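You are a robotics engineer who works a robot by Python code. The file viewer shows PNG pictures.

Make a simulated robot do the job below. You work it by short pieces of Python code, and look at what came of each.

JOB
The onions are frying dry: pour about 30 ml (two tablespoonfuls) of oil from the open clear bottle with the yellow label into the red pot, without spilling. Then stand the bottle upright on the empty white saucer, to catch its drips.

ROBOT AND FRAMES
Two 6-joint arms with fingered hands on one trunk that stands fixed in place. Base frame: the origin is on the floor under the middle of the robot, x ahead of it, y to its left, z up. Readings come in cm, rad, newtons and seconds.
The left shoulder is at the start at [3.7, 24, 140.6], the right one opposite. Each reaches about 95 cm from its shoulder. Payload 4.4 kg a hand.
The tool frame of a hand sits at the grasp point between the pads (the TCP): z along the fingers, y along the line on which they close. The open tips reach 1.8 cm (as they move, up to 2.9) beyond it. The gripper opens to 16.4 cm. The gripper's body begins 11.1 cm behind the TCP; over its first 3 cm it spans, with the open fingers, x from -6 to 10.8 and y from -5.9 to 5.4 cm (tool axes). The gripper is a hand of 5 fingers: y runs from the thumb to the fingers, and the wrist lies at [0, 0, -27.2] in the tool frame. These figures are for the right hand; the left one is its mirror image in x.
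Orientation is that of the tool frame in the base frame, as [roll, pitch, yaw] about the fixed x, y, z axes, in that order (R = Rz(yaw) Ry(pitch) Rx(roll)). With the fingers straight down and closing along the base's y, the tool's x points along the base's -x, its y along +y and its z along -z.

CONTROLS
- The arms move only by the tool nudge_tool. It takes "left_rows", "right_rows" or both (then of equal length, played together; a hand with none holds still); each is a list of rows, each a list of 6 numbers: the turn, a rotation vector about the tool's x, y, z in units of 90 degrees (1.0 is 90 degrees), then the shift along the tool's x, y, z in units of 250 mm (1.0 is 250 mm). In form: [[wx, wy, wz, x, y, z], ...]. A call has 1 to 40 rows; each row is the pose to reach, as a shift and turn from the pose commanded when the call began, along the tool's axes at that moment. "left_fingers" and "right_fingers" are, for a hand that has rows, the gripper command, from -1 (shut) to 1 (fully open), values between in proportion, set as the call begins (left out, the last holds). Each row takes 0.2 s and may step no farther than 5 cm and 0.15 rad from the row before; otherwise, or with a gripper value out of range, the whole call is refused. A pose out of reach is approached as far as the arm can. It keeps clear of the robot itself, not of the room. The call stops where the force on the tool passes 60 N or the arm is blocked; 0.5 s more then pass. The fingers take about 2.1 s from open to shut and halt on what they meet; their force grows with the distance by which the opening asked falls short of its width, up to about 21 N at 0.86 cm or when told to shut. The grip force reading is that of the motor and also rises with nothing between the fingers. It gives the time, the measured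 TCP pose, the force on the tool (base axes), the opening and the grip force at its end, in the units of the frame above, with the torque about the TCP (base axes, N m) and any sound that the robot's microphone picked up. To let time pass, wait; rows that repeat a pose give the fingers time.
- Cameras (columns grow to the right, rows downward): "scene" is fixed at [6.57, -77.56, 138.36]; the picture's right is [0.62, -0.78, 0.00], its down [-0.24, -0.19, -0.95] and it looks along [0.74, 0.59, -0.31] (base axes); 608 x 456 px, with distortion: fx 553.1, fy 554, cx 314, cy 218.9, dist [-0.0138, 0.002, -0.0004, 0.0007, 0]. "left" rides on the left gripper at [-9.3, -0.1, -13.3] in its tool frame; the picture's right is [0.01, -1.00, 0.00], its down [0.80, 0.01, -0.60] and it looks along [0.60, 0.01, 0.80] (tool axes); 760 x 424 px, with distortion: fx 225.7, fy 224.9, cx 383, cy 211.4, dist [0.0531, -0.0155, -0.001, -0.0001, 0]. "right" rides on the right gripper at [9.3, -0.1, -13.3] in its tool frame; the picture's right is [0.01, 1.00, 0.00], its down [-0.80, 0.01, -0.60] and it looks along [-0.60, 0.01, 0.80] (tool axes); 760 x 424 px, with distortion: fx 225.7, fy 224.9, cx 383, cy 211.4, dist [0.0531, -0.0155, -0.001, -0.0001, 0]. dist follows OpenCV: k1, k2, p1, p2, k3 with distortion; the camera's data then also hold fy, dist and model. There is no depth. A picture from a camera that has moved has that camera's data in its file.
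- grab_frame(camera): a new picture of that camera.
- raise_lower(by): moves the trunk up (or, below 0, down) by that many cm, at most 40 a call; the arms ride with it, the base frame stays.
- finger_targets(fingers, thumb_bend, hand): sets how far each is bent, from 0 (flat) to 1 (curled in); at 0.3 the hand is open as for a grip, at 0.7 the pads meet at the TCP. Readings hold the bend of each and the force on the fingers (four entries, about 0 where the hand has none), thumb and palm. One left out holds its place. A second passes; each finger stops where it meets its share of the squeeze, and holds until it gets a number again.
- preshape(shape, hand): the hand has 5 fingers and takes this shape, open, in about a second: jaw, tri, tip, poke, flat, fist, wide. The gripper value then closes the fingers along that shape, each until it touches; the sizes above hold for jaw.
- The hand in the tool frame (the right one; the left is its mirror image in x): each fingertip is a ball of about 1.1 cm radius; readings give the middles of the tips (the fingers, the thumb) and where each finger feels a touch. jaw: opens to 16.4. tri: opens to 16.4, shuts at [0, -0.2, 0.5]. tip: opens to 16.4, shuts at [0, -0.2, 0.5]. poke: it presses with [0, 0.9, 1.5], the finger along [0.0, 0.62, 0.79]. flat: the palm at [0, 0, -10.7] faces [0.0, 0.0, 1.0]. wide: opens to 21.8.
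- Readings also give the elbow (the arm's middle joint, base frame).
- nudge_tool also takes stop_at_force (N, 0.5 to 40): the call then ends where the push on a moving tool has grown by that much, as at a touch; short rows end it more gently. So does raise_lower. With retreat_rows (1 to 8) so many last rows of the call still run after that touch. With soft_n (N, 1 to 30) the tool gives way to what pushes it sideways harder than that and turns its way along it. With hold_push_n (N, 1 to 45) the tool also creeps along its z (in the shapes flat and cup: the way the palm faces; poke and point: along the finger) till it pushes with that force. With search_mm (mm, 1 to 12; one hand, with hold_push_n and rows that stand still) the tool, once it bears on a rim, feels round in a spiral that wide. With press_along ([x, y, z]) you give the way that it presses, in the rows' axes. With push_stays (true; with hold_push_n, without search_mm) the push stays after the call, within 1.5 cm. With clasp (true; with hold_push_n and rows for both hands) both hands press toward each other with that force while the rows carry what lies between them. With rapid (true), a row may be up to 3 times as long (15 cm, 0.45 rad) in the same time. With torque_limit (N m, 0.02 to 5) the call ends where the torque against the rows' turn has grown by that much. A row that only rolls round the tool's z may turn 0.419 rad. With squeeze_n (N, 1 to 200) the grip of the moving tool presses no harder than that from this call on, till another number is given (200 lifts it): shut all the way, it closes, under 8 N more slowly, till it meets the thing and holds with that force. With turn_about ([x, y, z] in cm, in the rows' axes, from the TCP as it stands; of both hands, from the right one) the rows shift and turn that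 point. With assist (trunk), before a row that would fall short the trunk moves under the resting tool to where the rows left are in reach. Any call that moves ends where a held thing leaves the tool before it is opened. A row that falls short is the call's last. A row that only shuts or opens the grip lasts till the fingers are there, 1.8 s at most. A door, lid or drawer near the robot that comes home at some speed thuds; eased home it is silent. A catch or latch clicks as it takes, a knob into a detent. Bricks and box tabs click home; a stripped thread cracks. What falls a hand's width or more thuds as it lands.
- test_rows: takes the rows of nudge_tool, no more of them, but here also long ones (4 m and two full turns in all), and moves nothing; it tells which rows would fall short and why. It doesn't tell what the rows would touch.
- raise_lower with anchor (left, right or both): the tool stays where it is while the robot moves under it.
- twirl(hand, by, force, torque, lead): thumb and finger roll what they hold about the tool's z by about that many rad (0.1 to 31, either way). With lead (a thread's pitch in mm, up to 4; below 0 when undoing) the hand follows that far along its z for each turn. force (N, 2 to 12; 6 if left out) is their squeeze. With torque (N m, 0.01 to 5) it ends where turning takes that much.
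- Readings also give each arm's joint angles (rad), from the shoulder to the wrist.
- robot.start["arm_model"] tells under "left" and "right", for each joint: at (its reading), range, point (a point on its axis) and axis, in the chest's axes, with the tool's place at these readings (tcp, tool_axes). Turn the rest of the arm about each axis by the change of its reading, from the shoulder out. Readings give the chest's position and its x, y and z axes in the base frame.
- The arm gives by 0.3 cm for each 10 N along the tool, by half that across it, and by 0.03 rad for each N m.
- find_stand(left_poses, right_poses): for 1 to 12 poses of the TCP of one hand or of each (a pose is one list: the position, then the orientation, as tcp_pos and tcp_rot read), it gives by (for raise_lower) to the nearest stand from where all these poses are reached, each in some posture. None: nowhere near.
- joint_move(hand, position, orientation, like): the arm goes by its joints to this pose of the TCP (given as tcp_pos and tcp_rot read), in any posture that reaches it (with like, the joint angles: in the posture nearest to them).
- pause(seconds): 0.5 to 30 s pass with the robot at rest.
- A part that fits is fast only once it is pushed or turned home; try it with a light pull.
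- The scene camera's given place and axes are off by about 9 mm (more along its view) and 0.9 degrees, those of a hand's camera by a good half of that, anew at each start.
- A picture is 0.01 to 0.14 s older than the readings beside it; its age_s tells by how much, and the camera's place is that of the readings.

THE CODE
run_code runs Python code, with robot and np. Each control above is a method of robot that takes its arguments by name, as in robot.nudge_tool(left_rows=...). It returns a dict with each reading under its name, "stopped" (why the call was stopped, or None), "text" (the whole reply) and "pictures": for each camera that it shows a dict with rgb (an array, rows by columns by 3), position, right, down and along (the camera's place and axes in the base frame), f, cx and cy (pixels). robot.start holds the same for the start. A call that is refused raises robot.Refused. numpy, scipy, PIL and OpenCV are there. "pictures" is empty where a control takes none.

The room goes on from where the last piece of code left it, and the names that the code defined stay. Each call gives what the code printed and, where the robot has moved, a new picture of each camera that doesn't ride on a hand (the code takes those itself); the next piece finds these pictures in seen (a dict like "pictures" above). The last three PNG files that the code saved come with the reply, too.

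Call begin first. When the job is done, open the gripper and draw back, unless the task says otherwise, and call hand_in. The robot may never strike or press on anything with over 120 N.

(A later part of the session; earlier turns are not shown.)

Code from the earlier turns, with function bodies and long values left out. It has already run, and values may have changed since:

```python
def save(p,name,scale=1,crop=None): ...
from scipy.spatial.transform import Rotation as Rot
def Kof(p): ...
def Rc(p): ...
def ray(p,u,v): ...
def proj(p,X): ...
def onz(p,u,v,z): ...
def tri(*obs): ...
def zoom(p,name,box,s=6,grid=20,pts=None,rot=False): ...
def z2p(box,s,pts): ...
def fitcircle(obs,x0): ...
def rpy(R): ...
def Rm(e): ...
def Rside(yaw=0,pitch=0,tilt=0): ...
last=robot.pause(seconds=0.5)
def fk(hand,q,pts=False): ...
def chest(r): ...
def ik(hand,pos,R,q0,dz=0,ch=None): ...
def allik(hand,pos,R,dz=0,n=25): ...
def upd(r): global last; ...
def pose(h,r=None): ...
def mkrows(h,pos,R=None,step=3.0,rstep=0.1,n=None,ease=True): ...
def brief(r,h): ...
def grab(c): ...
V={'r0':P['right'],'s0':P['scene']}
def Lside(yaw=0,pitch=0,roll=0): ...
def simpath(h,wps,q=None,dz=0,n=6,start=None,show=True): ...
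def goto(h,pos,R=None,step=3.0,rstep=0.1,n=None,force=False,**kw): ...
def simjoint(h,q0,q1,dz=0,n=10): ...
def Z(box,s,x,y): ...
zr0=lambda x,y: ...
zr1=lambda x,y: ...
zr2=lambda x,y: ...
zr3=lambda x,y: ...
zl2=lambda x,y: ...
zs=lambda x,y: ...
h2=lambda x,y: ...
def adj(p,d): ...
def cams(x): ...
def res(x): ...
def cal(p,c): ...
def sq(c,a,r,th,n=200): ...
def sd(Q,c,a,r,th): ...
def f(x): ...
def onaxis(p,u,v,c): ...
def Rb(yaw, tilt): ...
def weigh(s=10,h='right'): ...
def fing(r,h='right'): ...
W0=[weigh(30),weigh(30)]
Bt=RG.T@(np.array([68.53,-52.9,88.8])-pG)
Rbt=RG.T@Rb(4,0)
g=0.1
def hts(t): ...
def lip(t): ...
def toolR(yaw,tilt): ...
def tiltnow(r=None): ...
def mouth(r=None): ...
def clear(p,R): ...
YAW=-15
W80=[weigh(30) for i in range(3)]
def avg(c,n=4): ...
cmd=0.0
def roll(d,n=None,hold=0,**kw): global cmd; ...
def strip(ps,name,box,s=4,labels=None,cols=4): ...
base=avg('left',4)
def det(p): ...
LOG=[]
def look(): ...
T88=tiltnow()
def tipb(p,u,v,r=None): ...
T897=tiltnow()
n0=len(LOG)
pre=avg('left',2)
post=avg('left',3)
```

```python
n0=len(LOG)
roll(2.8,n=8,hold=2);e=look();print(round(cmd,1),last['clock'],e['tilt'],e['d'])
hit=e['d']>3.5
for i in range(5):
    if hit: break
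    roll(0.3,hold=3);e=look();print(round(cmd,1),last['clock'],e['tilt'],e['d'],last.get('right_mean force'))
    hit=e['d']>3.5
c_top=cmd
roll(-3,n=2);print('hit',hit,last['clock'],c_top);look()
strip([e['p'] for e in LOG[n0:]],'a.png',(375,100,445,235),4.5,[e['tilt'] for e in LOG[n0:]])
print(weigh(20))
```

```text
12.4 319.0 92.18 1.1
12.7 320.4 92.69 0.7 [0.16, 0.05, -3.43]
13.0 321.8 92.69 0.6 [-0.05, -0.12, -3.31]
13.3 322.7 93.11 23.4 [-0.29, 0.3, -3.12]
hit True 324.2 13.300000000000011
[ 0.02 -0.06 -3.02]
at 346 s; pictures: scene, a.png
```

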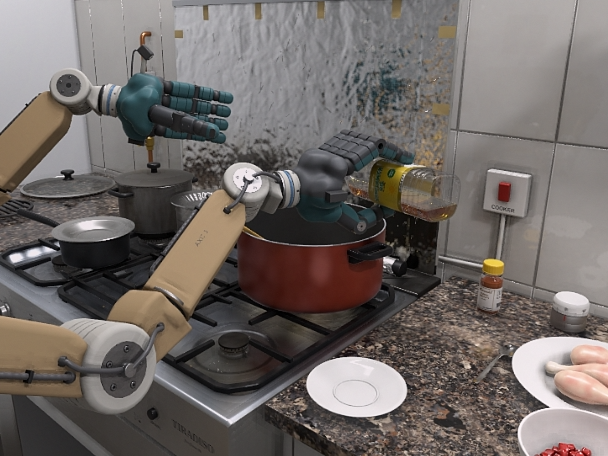

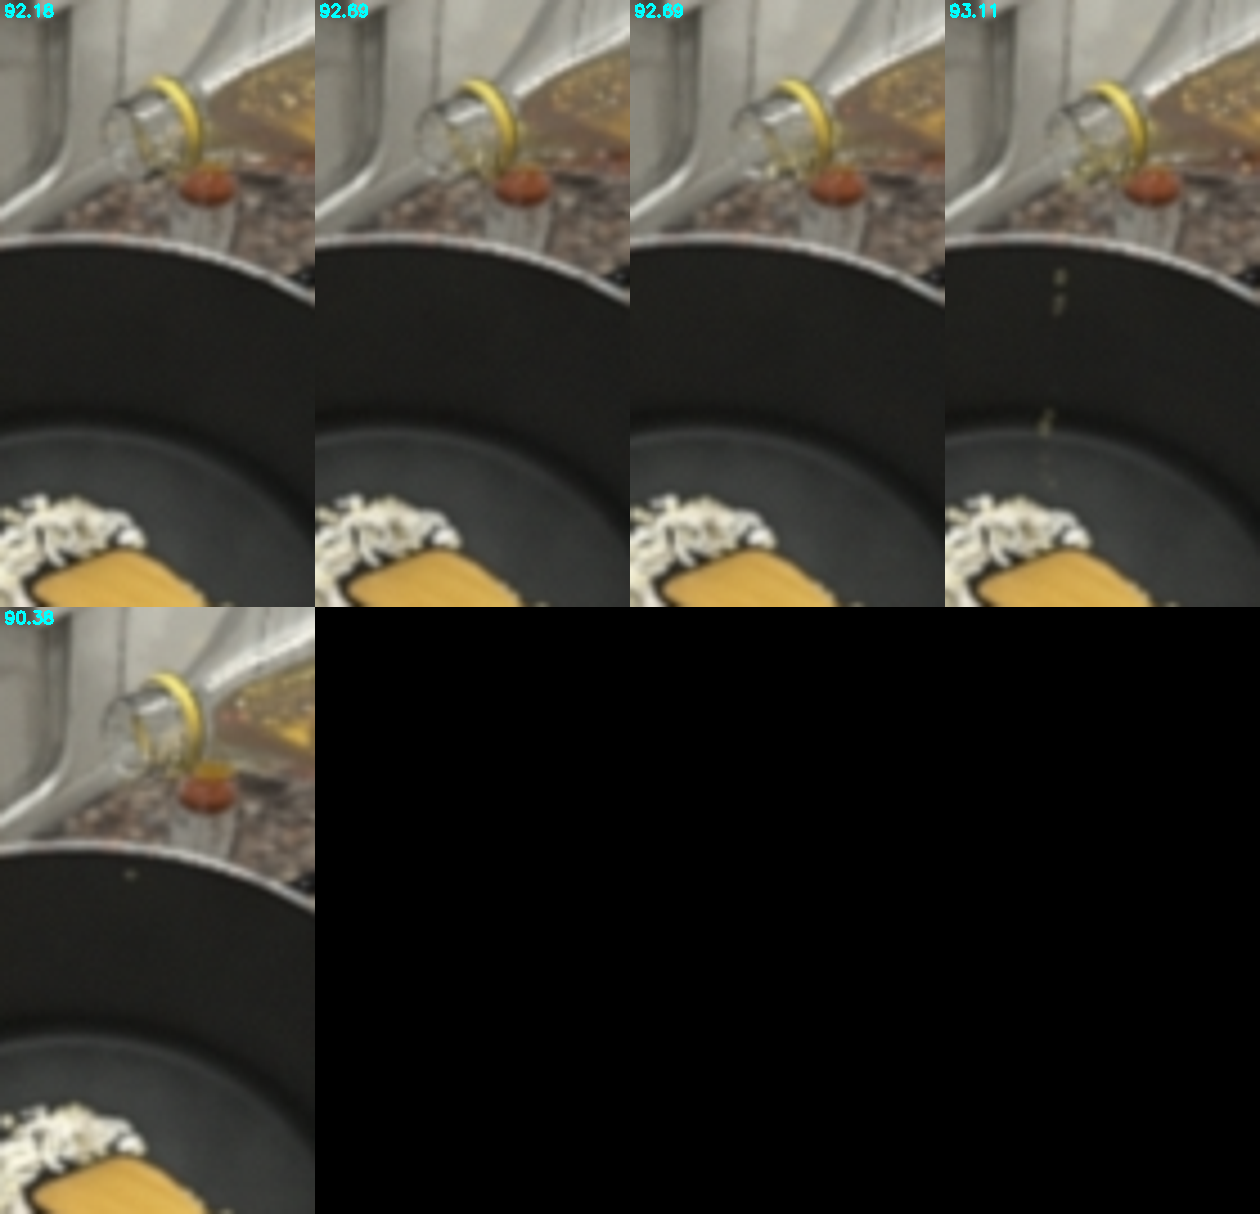

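```python
roll(9.8-cmd,n=2,hold=2)
W1=[weigh(30) for i in range(2)];print(W1,tiltnow(),T897)
V['r897b']=avg('right',4);post=avg('left',4)
strip([V['r897'],V['r897b']],'a.png',(290,0,390,260),4)
strip([base,post],'b.png',(320,100,480,275),4)
```

```text
[array([-0.01, -0.01, -3.11]), array([ 0.08,  0.04, -3.06])] 89.49633025887756 89.68223777305019
at 407 s; pictures: scene, a.png, b.png
```

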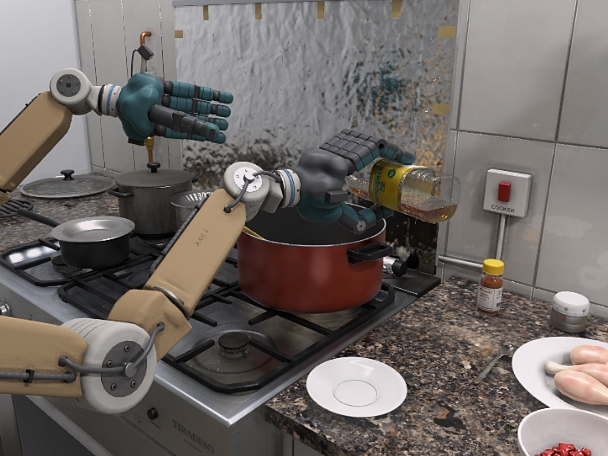

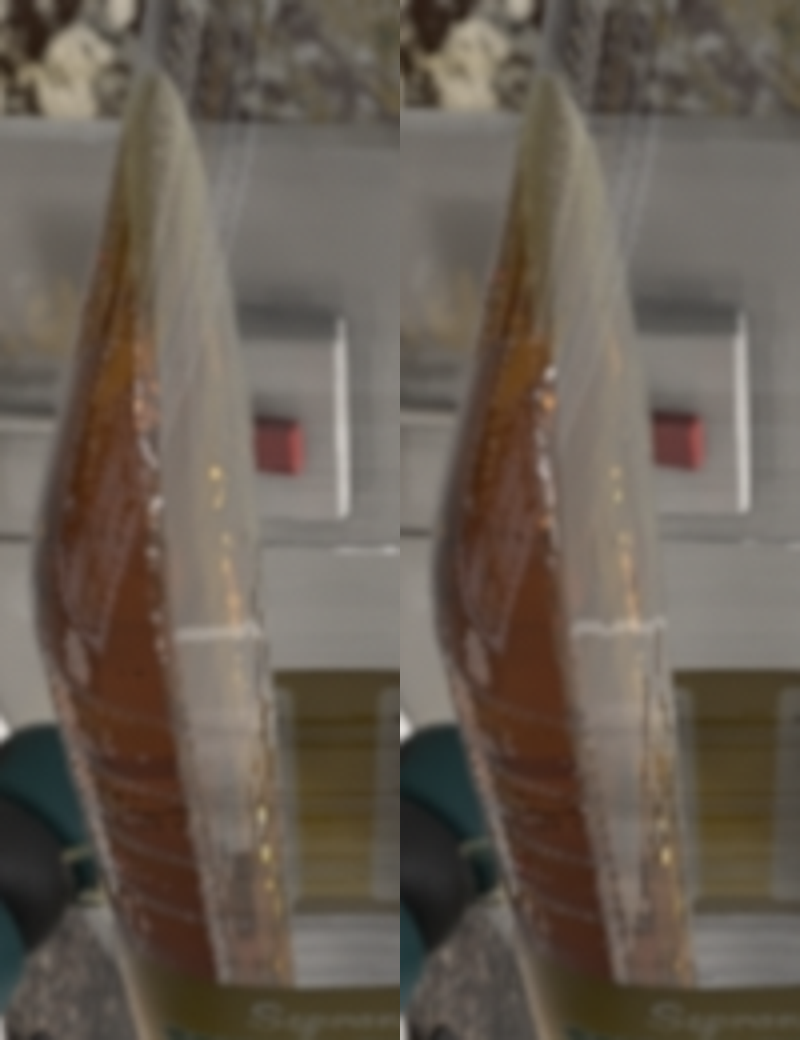

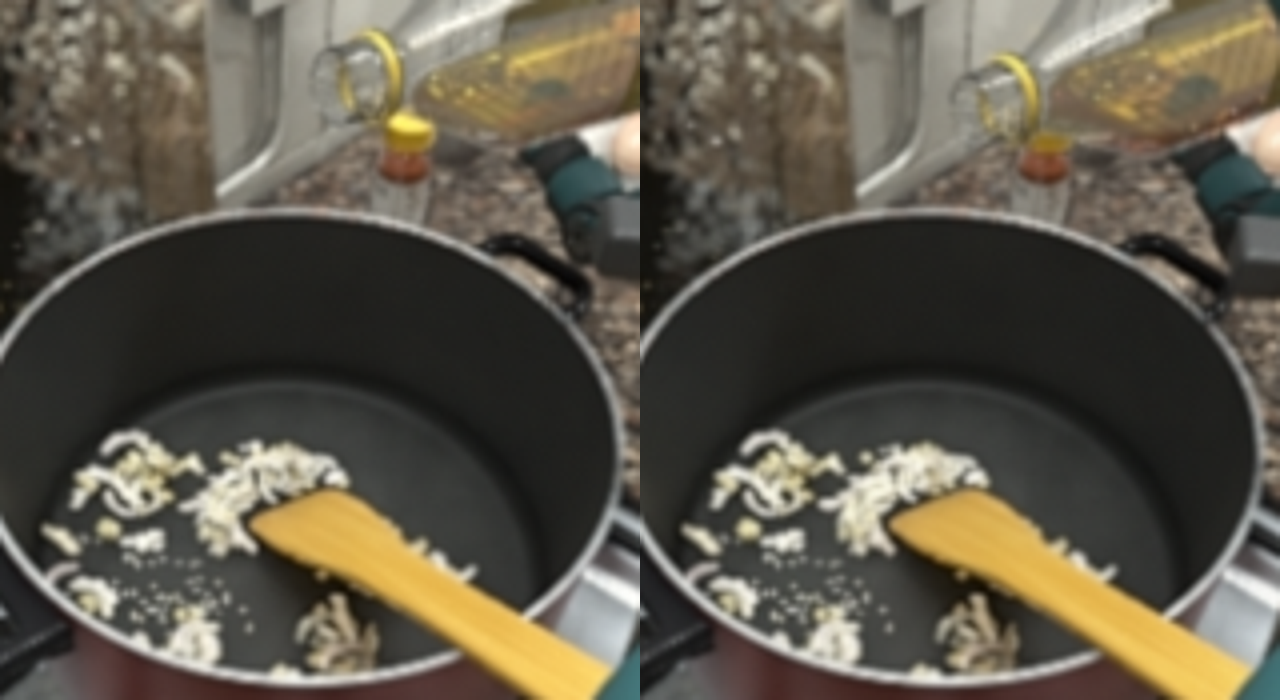

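```python
from scipy.ndimage import gaussian_filter1d
def edge(p,v0,v1,u0,u1):
    im=p['rgb'].astype(float);out=[]
    for v in range(v0,v1):
        row=im[v];s=gaussian_filter1d((row[:,2]+1)/(row[:,0]+1),0.8);g=np.gradient(s)
        k=u0+np.argmax(g[u0:u1]);w=np.clip(g[k-3:k+4],0,None)**2;out.append((w*np.arange(k-3,k+4)).sum()/w.sum())
    return np.array(out)
pTr,RTr=pose('right');pc=cal(V['r897b'],'r')
camT=dict(pc);camT['position']=Rbt.T@(RTr.T@(pc['position']-pTr)-Bt)
for k in['right','down','along']: camT[k]=Rbt.T@RTr.T@pc[k]
def gauge(p,tilt):
    vs=np.arange(185,240);us=edge(p,185,240,325,346);X=[]
    for u,v in zip(us,vs):
        o,d=ray(camT,u,v);X.append(o+d*(-3.55-o[0])/d[0])
    X=np.array(X);t=np.radians(tilt)
    lv=-X[:,1]+(X[:,2]-11.7)/np.tan(t)
    return round(float(np.median(lv)),3),round(float(np.std(lv)),3),X[[0,-1],2]
for k,t in[('r88',T88),('r897',T897),('r897b',tiltnow())]: print(k,gauge(V[k],t))
for t in [89.5]:
    h=np.sort(hts(t));print('area',40/(h[int(310/g**3)]-h[int(270/g**3)]))
def pulse(top,nlook):
    n0=len(LOG);r=roll(top-cmd,n=6);t0=r['clock']
    for i in range(nlook): look()
    tt=tiltnow();r=roll(9.8-cmd,n=3);print('pulse',top,tt,t0,r['clock'],[e['d'] for e in LOG[n0:]])
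    look();strip([e['p'] for e in LOG[n0:]][-4:],'a.png',(365,100,435,245),4.5)
    upd(robot.pause(seconds=3));p=avg('right',3);print('gauge',tiltnow(),gauge(p,tiltnow()));return p
V['p1']=pulse(13.9,3)
print(weigh(20))
```

```text
r88 (-1.94, 0.07, array([16.42, 12.36]))
r897 (-1.893, 0.012, array([16.43, 12.36]))
r897b (-1.927, 0.018, array([16.43, 12.36]))
area 160.1706541735808
pulse 13.9 93.68875600218824 408.4 411.1 [18.1, 26.2, 15.9]
gauge 89.71555992598773 (-1.944, 0.024, array([16.43, 12.36]))
[ 0.01  0.01 -3.04]
at 436 s; pictures: scene, a.png
```

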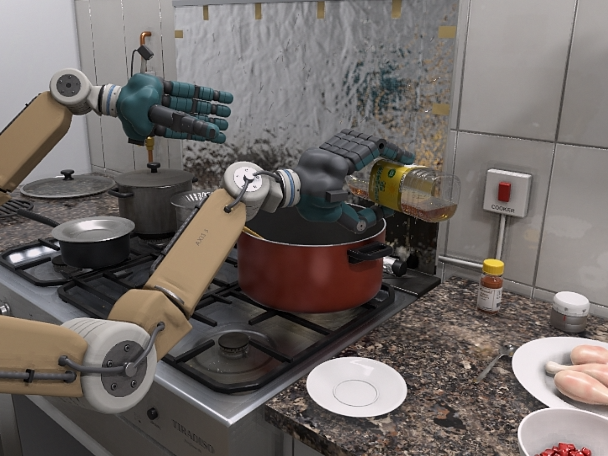

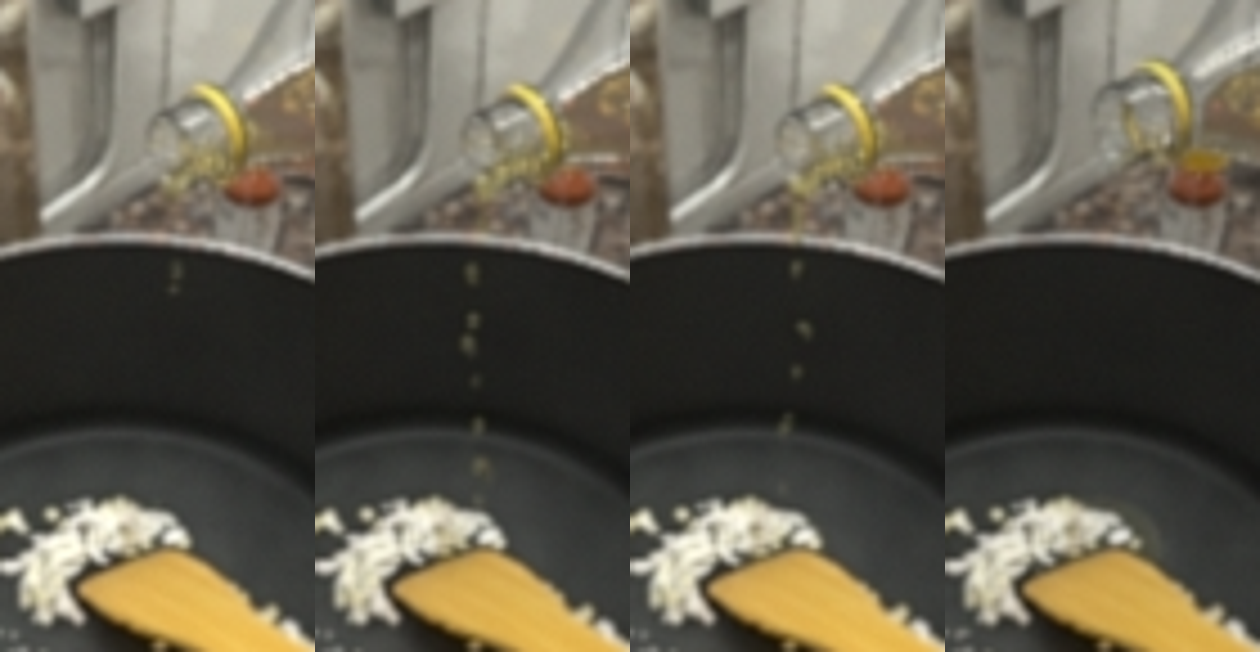

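```python
V['p2']=pulse(14.4,7)
W2=[weigh(30) for i in range(2)];print(W2)
for i in range(3):
    p=avg('right',2);print(tiltnow(),gauge(p,tiltnow()));upd(robot.pause(seconds=.7))
post=avg('left',4);strip([base,post],'b.png',(320,100,480,275),4)
```

```text
pulse 14.4 94.0704413054119 437.0 441.9 [24.8, 28.7, 28.9, 23.1, 21.5, 26.2, 28.8]
gauge 89.67442485598366 (-2.071, 0.034, array([16.42, 12.36]))
[array([ 0.05, -0.02, -2.87]), array([ 0.02, -0.02, -2.86])]
89.67442485598366 (-2.07, 0.033, array([16.42, 12.36]))
89.67442485598366 (-2.073, 0.034, array([16.42, 12.36]))
89.67442485598366 (-2.069, 0.036, array([16.42, 12.36]))
at 510 s; pictures: scene, a.png, b.png
```

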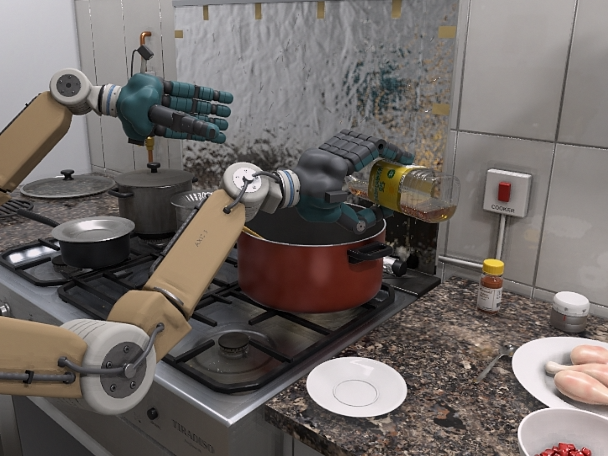

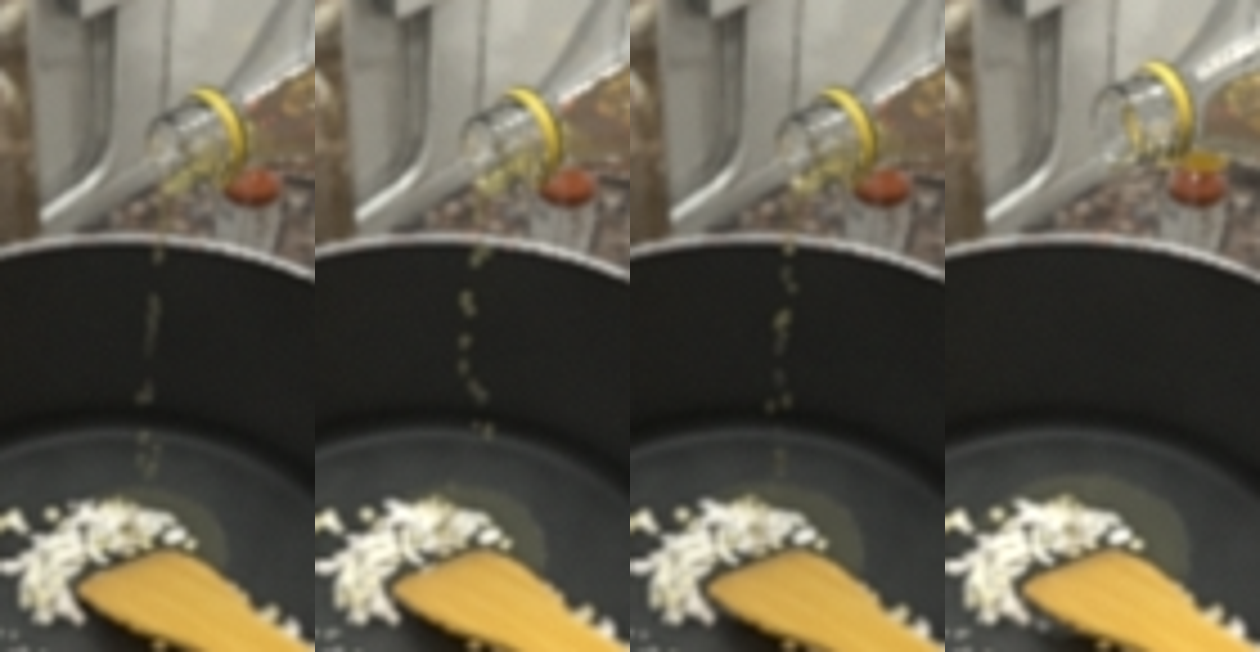

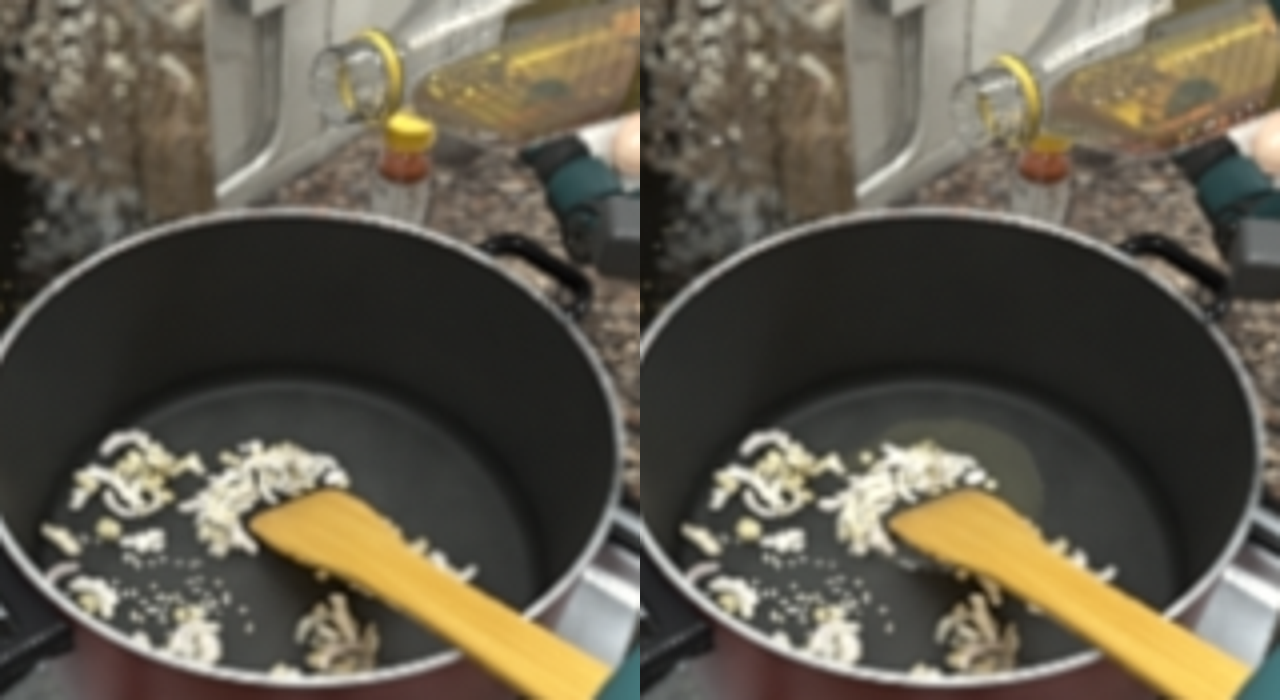

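```python
W2+=[weigh(30) for i in range(3)]
w0=-np.mean([w[2] for w in W0+W80]);w2=-np.mean([w[2] for w in W2]);print([w[2] for w in W2],w0,w2,(w0-w2)/9.81/0.92*1000)
```

```text
[np.float64(-2.87), np.float64(-2.86), np.float64(-2.8), np.float64(-2.83), np.float64(-2.87)] 3.098 2.846 27.921818907060207
at 600 s; pictures: scene
```

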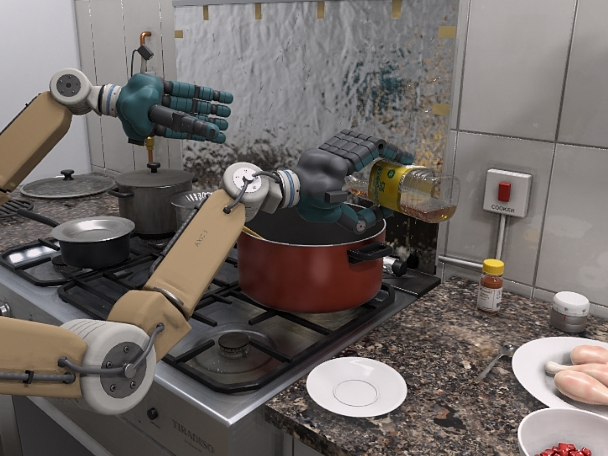

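```python
V['p3']=pulse(14.3,1)
W3=[weigh(30) for i in range(3)];w3=-np.mean([w[2] for w in W3]);print([w[2] for w in W3],(w0-w3)/9.81/0.92*1000)
p=avg('right',3);print(tiltnow(),gauge(p,tiltnow()))
```

```text
pulse 14.3 93.87465359633775 601.5 603.3 [10.4]
gauge 89.61766427072219 (-2.066, 0.039, array([16.42, 12.36]))
[np.float64(-2.87), np.float64(-2.87), np.float64(-2.84)] 26.37060674555688
89.61766427072219 (-2.066, 0.043, array([16.42, 12.36]))
at 698 s; pictures: scene, a.png
```

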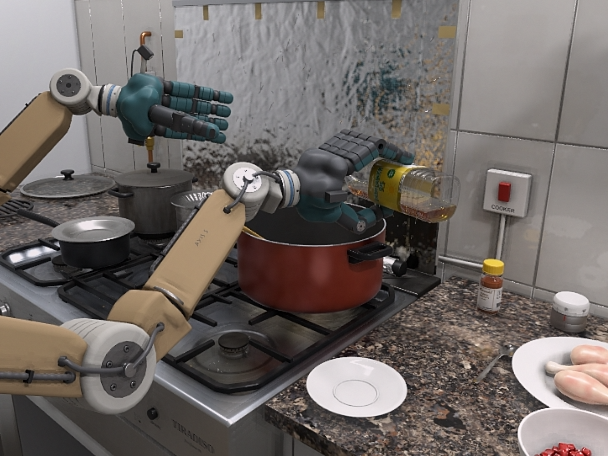

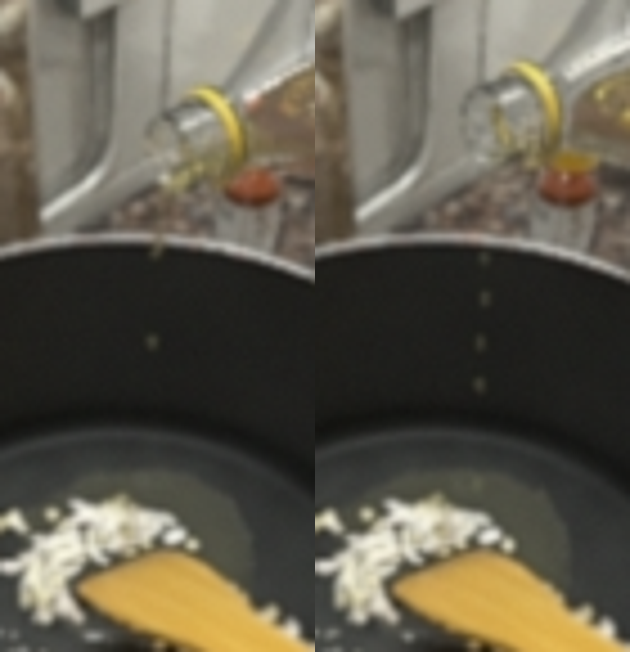

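```python
V['p4']=pulse(14.45,2)
W4=[weigh(30) for i in range(3)];w4=-np.mean([w[2] for w in W4]);print([w[2] for w in W4],(w0-w4)/9.81/0.92*1000)
p=avg('right',3);print(tiltnow(),gauge(p,tiltnow()))
post=avg('left',4);strip([base,post],'b.png',(320,100,480,275),4)
```

```text
pulse 14.45 94.47555557510917 699.5 701.9 [18.6, 39.0]
gauge 89.78794604361295 (-2.111, 0.025, array([16.42, 12.36]))
Traceback (most recent call last):
  File "code36", line 3, in <module>
    W4=[weigh(30) for i in range(3)];w4=-np.mean([w[2] for w in W4]);print([w[2] for w in W4],(w0-w4)/9.81/0.92*1000)
        ~~~~~^^^^
  File "code15", line 6, in weigh
    r=upd(robot.pause(seconds=s));return np.array(r[h+'_mean force'])
          ~~~~~~~~~~~^^^^^^^^^^^
Refused: the controller broke the call off; the robot may have moved
at 755 s; pictures: scene, a.png
```

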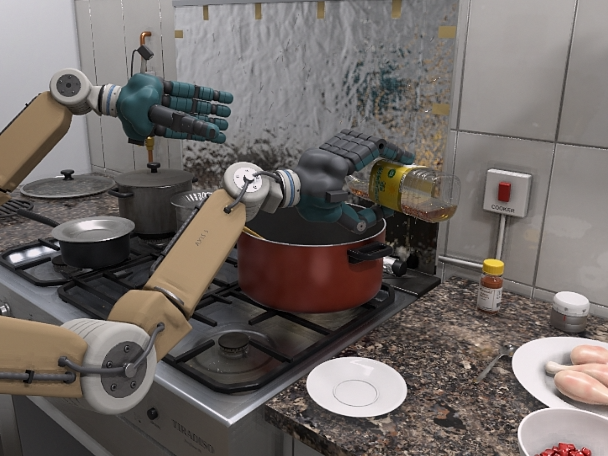

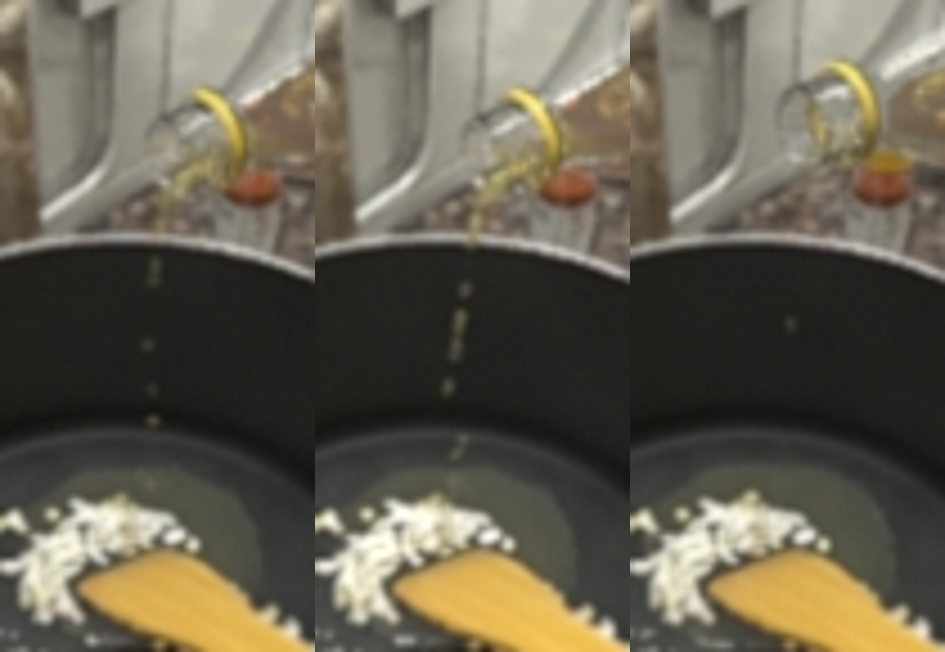

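```python
print(last['clock'],last.get('right_mean force'))
r=upd(robot.pause(seconds=1));print(r['text']);print(tiltnow(),mouth())
p=avg('right',3);print(gauge(p,tiltnow()))
post=avg('left',3);strip([base,post],'b.png',(320,100,480,275),4)
```

```text
737.8 [-0.03, -0.06, -2.76]
clock: 759.0
left_tcp_pos: [80.08, 5.05, 123.02]
left_tcp_rot: [-3.123, 1.36, 2.323]
left_ft_force: [0.0, -0.1, -1.0]
left_mean force: [0.05, 0.16, -0.14]
left_torque: [0.02, 0.0, 0.01]
left_width: 16.39
left_finger_force: 0.1
left_shape: jaw
left_bend: [0.3, 0.3]
left_finger forces: [0.0, 0.0, 0.0, 0.0, 0.0, 0.1]
left_fingertips: [[-4.28, 9.32, 0.59], [-1.44, 9.34, 0.62], [1.41, 9.28, 0.56], [4.25, 9.35, 0.63], [-0.11, -9.69, 0.37]]
left_joint angles: [1.052, 0.372, 0.0, 1.356, 1.093, -1.093, 1.133]
left_elbow: [36.33, 31.01, 108.98]
right_tcp_pos: [89.62, -28.45, 115.87]
right_tcp_rot: [1.59, -0.002, 1.175]
right_ft_force: [-0.3, -0.1, -2.7]
right_mean force: [0.26, -0.03, -2.75]
right_torque: [0.05, -0.01, 0.02]
right_width: 7.22
right_finger_force: 13.6
right_shape: jaw
right_bend: [0.54, 0.51]
right_finger forces: [2.8, 3.0, 4.5, 2.8, 16.0, 0.0]
right_fingertips: [[4.31, 4.44, 0.63], [1.39, 4.32, 0.59], [-1.41, 4.42, 0.58], [-4.19, 4.43, 0.61], [-0.02, -5.37, 0.33]]
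right_touch: [[4.31, 3.46, 0.47], [1.4, 3.46, 0.54], [-1.35, 3.5, 0.6], [-4.32, 3.48, 0.72], [0.01, -4.29, 0.37]]
right_joint angles: [0.955, 0.162, 0.0, 1.204, -0.726, -0.808, 0.808]
right_elbow: [34.05, -24.62, 103.68]
trunk travel left (down, up): [-47.2, 27.0]
chest position: [1.84, 0.01, 121.89]
chest axes: [[0.9993, 0.0, -0.0367], [0.0, 1.0, 0.0], [0.0367, 0.0, 0.9993]]
89.78794604361295 [ 93.34 -14.51 115.6 ]
(-2.107, 0.024, array([16.42, 12.36]))
at 763 s; pictures: scene, b.png
```

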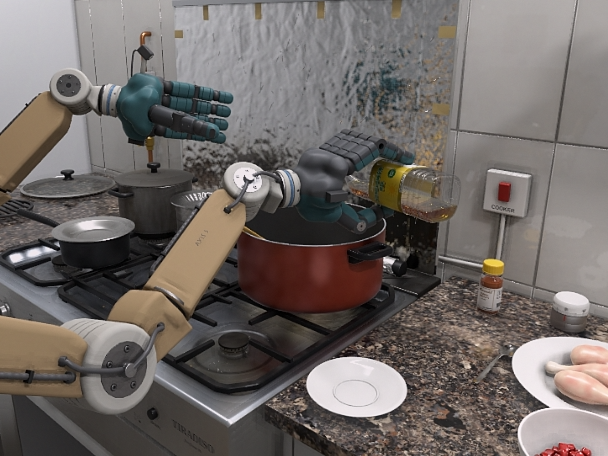

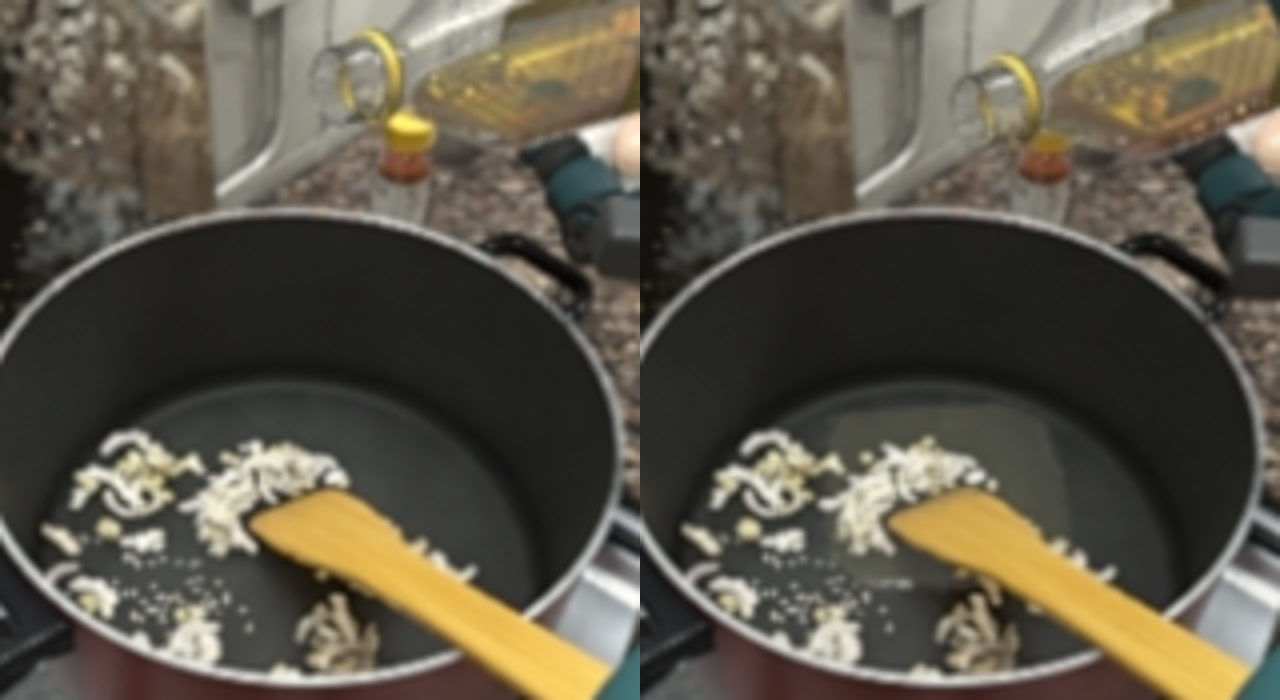

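```python
p,R=pose('right')
goto('right',p+[0,0,2],toolR(YAW,72),step=1,rstep=0.03);print(tiltnow(),mouth(),clear(*pose('right')))
upd(robot.pause(seconds=2))
goto('right',p+[0,1,4.5],toolR(YAW,45),step=1,rstep=0.04);print(tiltnow(),mouth(),clear(*pose('right')))
upd(robot.pause(seconds=3))
save(grab('left'),'a.png',2)
```

```text
right t 769.2 stop None pos [89.58, -28.5, 117.87] rot [1.614, -0.306, 1.164] q [0.988, 0.178, 0.0, 1.223, -0.656, -0.859, 1.052] F [0.1, -0.9, -3.1] w 7.22
72.35056048865914 [ 93.21 -15.14 121.94] (np.float64(4.4), array([-1.3, -9.4, -4.5]), array([ 85.93, -24.96, 104.3 ]))
right t 776.1 stop None pos [89.54, -27.41, 120.43] rot [1.7, -0.781, 1.123] q [1.038, 0.195, 0.0, 1.25, -0.529, -0.939, 1.426] F [0.5, -0.1, -2.8] w 7.22
44.82537533996893 [ 92.19 -17.36 130.44] (np.float64(5.2), array([-12.5 ,  -4.61,   1.74]), array([ 88.8, -30.5, 103.6]))
at 780 s; pictures: scene, a.png
```

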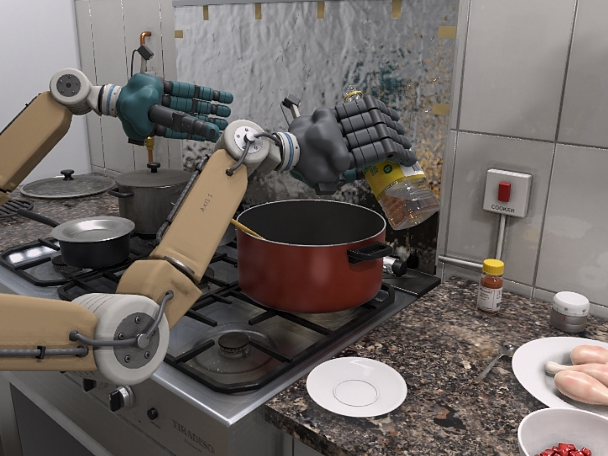

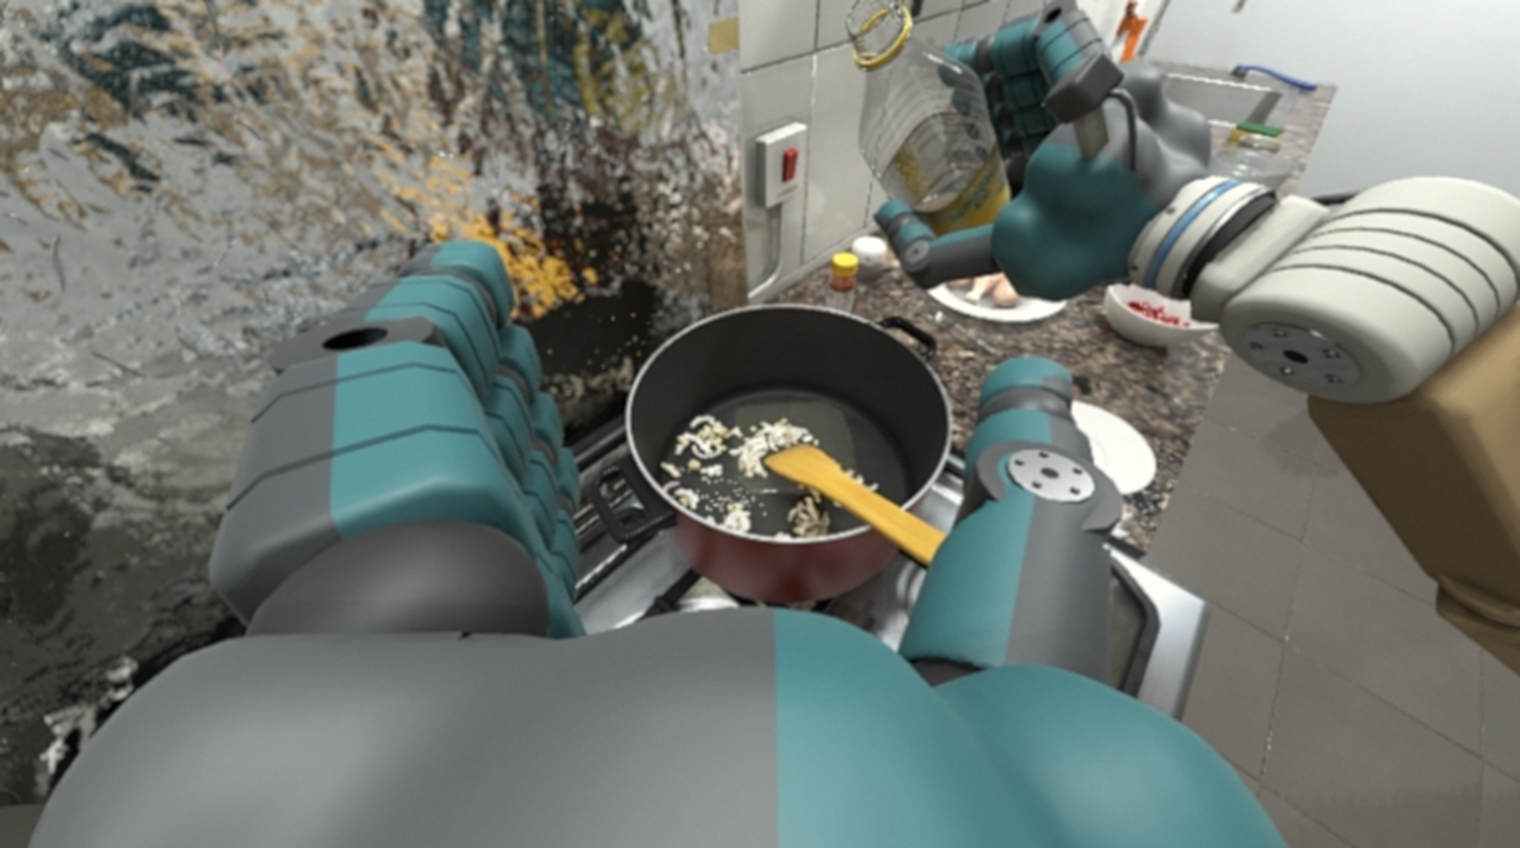

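```python
def tcp_for_base(b,R): return np.array(b)-R@Bt
Ru=toolR(0,0)
way=[(np.array([83,-38,121.]),toolR(-10,0)),(tcp_for_base([67.5,-39.1,100],Ru),Ru),(tcp_for_base([66.75,-39.1,93],Ru),Ru)]
p0,R0=pose('right')
for p1,R1 in way:
    w=Rot.from_matrix(R0.T@R1).as_rotvec()
    print([clear(p0+(p1-p0)*s_,R0@Rot.from_rotvec(w*s_).as_matrix())[0] for s_ in (.2,.4,.6,.8,1)]);p0,R0=p1,R1
simpath('right',way,n=1)
for p1,R1 in way: goto('right',p1,R1,step=1.5,rstep=0.04)
goto('left',[68,6,122],Lside(-65,12),step=2)
V['r9']=avg('right',2);V['l9']=avg('left',2)
strip([V['r8'],V['r9']],'a.png',(270,0,490,360),3);save(V['l9'],'b.png',2)
```

```text
[np.float64(4.8), np.float64(4.6), np.float64(4.7), np.float64(5.0), np.float64(5.6)]
[np.float64(5.3), np.float64(6.5), np.float64(8.9), np.float64(11.6), np.float64(14.5)]
[np.float64(14.5), np.float64(14.6), np.float64(14.8), np.float64(15.1), np.float64(15.1)]
[ 83. -38. 121.] [ 0.82  0.56  0.    1.56  0.1  -0.97  1.99] 0.0 [ 31.23 -38.84 104.53]
-
[ 67.47 -39.42 112.62] [ 0.27  0.92  0.    2.06  0.33 -0.81  2.23] 0.0 [ 13.6  -51.71 102.26]
-
[ 66.72 -39.42 105.62] [ 0.16  0.79  0.    2.02  0.23 -0.68  2.16] 0.0 [ 10.61 -48.84  97.7 ]
-
right t 790.3 stop None pos [83.05, -37.95, 120.99] rot [3.122, -1.431, -0.155] q [0.82, 0.567, 0.0, 1.592, 0.103, -1.0, 1.986] F [0.1, -0.4, -2.0] w 7.22
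right t 794.8 stop None pos [67.58, -39.42, 112.64] rot [-3.103, -1.434, -0.043] q [0.269, 0.927, 0.0, 2.084, 0.319, -0.827, 2.251] F [0.6, 0.7, -2.8] w 7.22
right t 797.3 stop None pos [66.5, -39.47, 105.47] rot [-3.105, -1.436, -0.041] q [0.148, 0.789, 0.0, 2.047, 0.215, -0.696, 2.185] F [-0.1, 0.0, -3.4] w 7.22
left t 800.2 stop None pos [67.94, 5.92, 122.06] rot [3.14, 1.36, 2.01] q [0.892, 0.511, 0.0, 1.595, 1.47, -1.239, 1.049] F [0.5, 1.3, -0.4] w 16.39
at 803 s; pictures: scene, a.png, b.png
```

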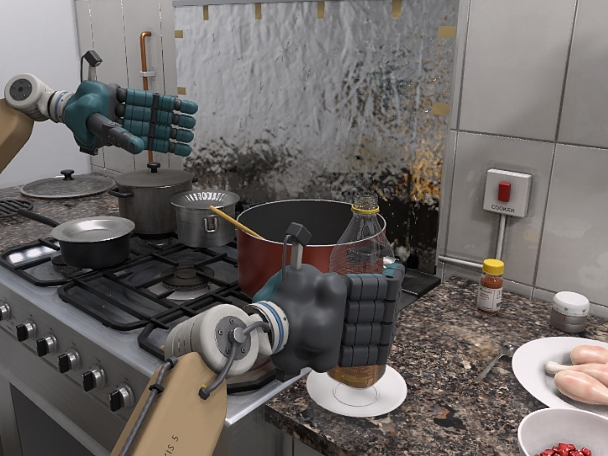

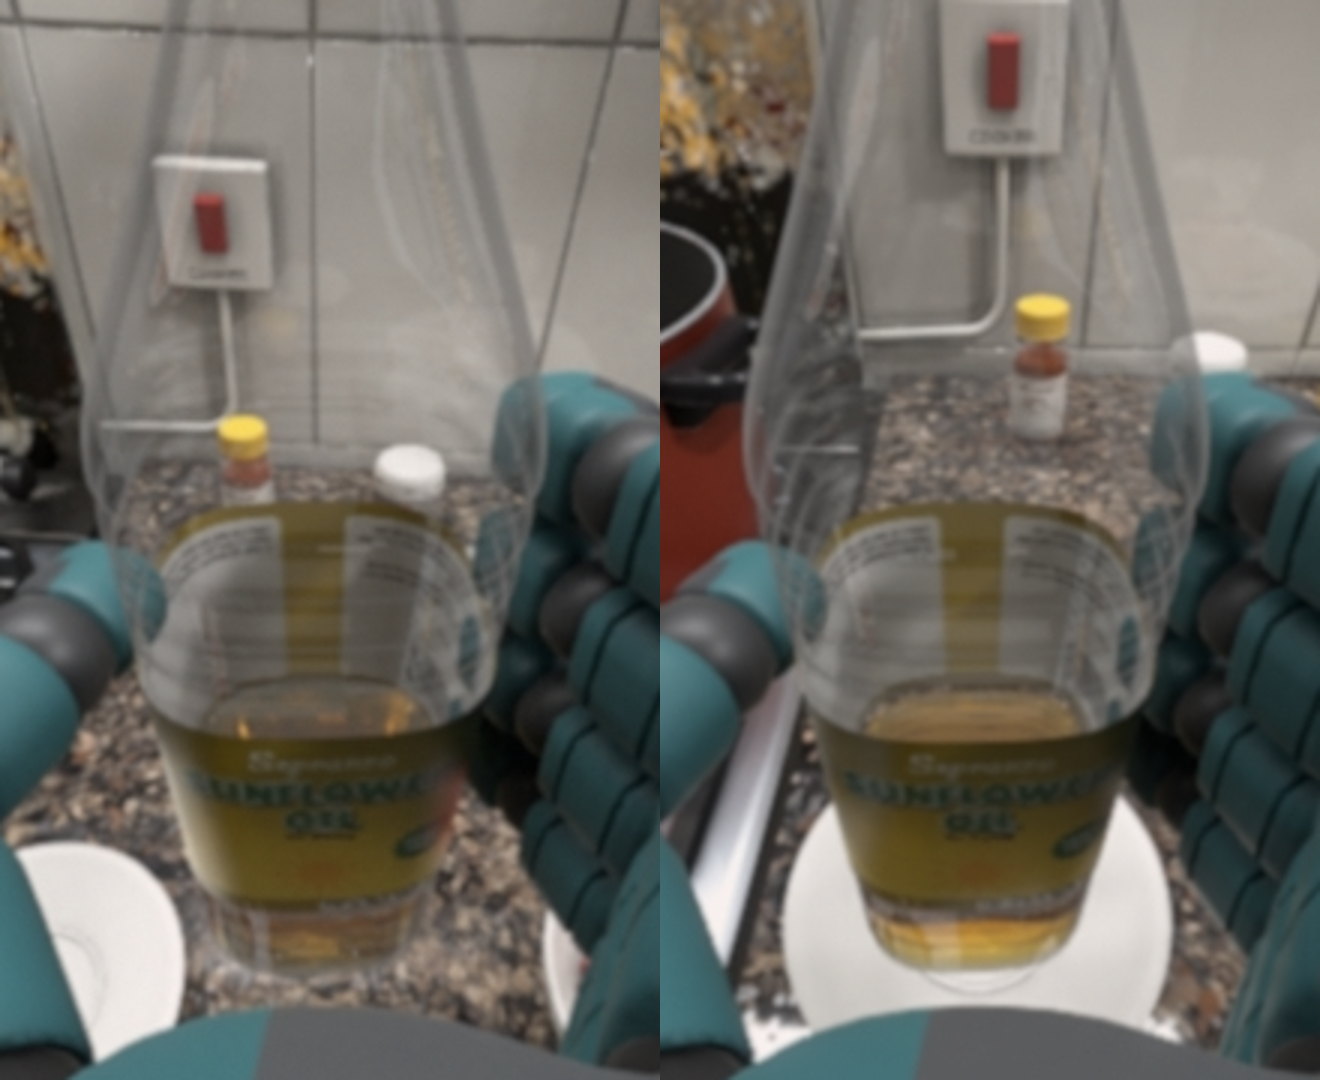

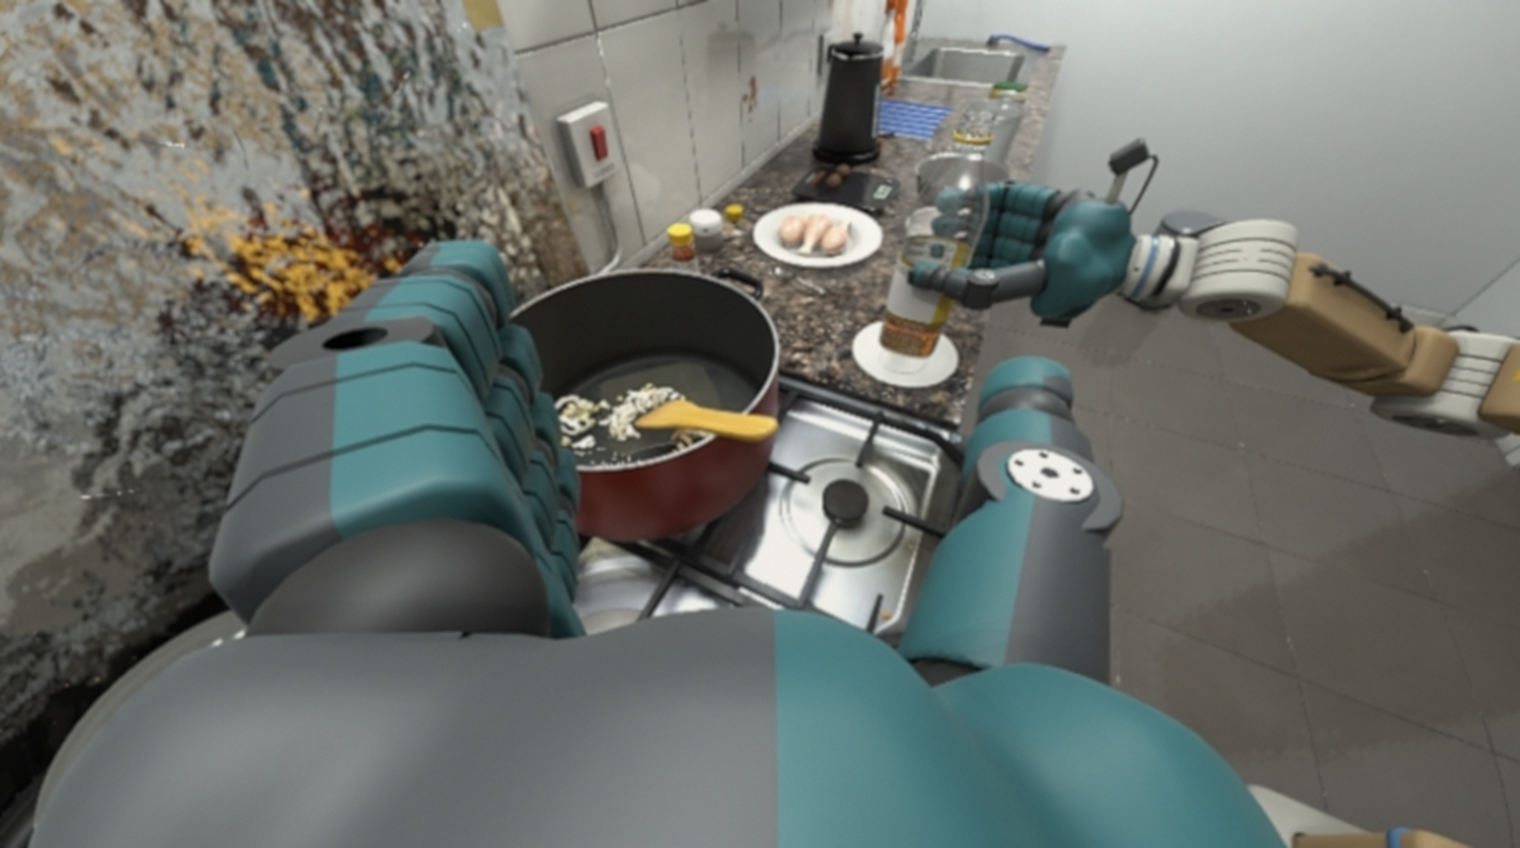

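```python
Wf=[weigh(15) for i in range(4)];print([w[2] for w in Wf],(w0+np.mean([w[2] for w in Wf]))/9.81/0.92*1000)
pT,RT=pose('right');bb=pT+RT@Bt;Rbw=RT@Rbt;print(bb,Rbw[:,2])
tt_=np.arange(24)*np.pi/12
sau=np.c_[66.79+7.5*np.cos(tt_),-39.1+7.5*np.sin(tt_),np.full(24,90.85)]
bs=np.c_[sq(np.zeros(2),3.7,2.3,0,24),np.full(24,0.5)]@Rbw.T+bb
rg=np.c_[1.75*np.cos(tt_[::2]),1.75*np.sin(tt_[::2]),np.full(12,25.2)]@Rbw.T+bb
pts=np.r_[sau,bs,rg]
ps=cal(avg('scene',2),'s');pl=cal(V['l9'],'l');pr=cal(V['r9'],'r')
zoom(ps,'a.png',(290,180,430,430),4,pts=proj(ps,pts));zoom(pl,'b.png',(410,40,520,205),6,pts=proj(pl,pts));zoom(pr,'c.png',(295,230,460,360),6,pts=proj(pr,pts[:48]))
```

```text
[np.float64(-2.79), np.float64(-2.76), np.float64(-2.82), np.float64(-2.84)] 32.74165669458849
[ 66.71 -38.92  92.99] [-0. -0.  1.]
at 868 s; pictures: scene, a.png, b.png, c.png
```

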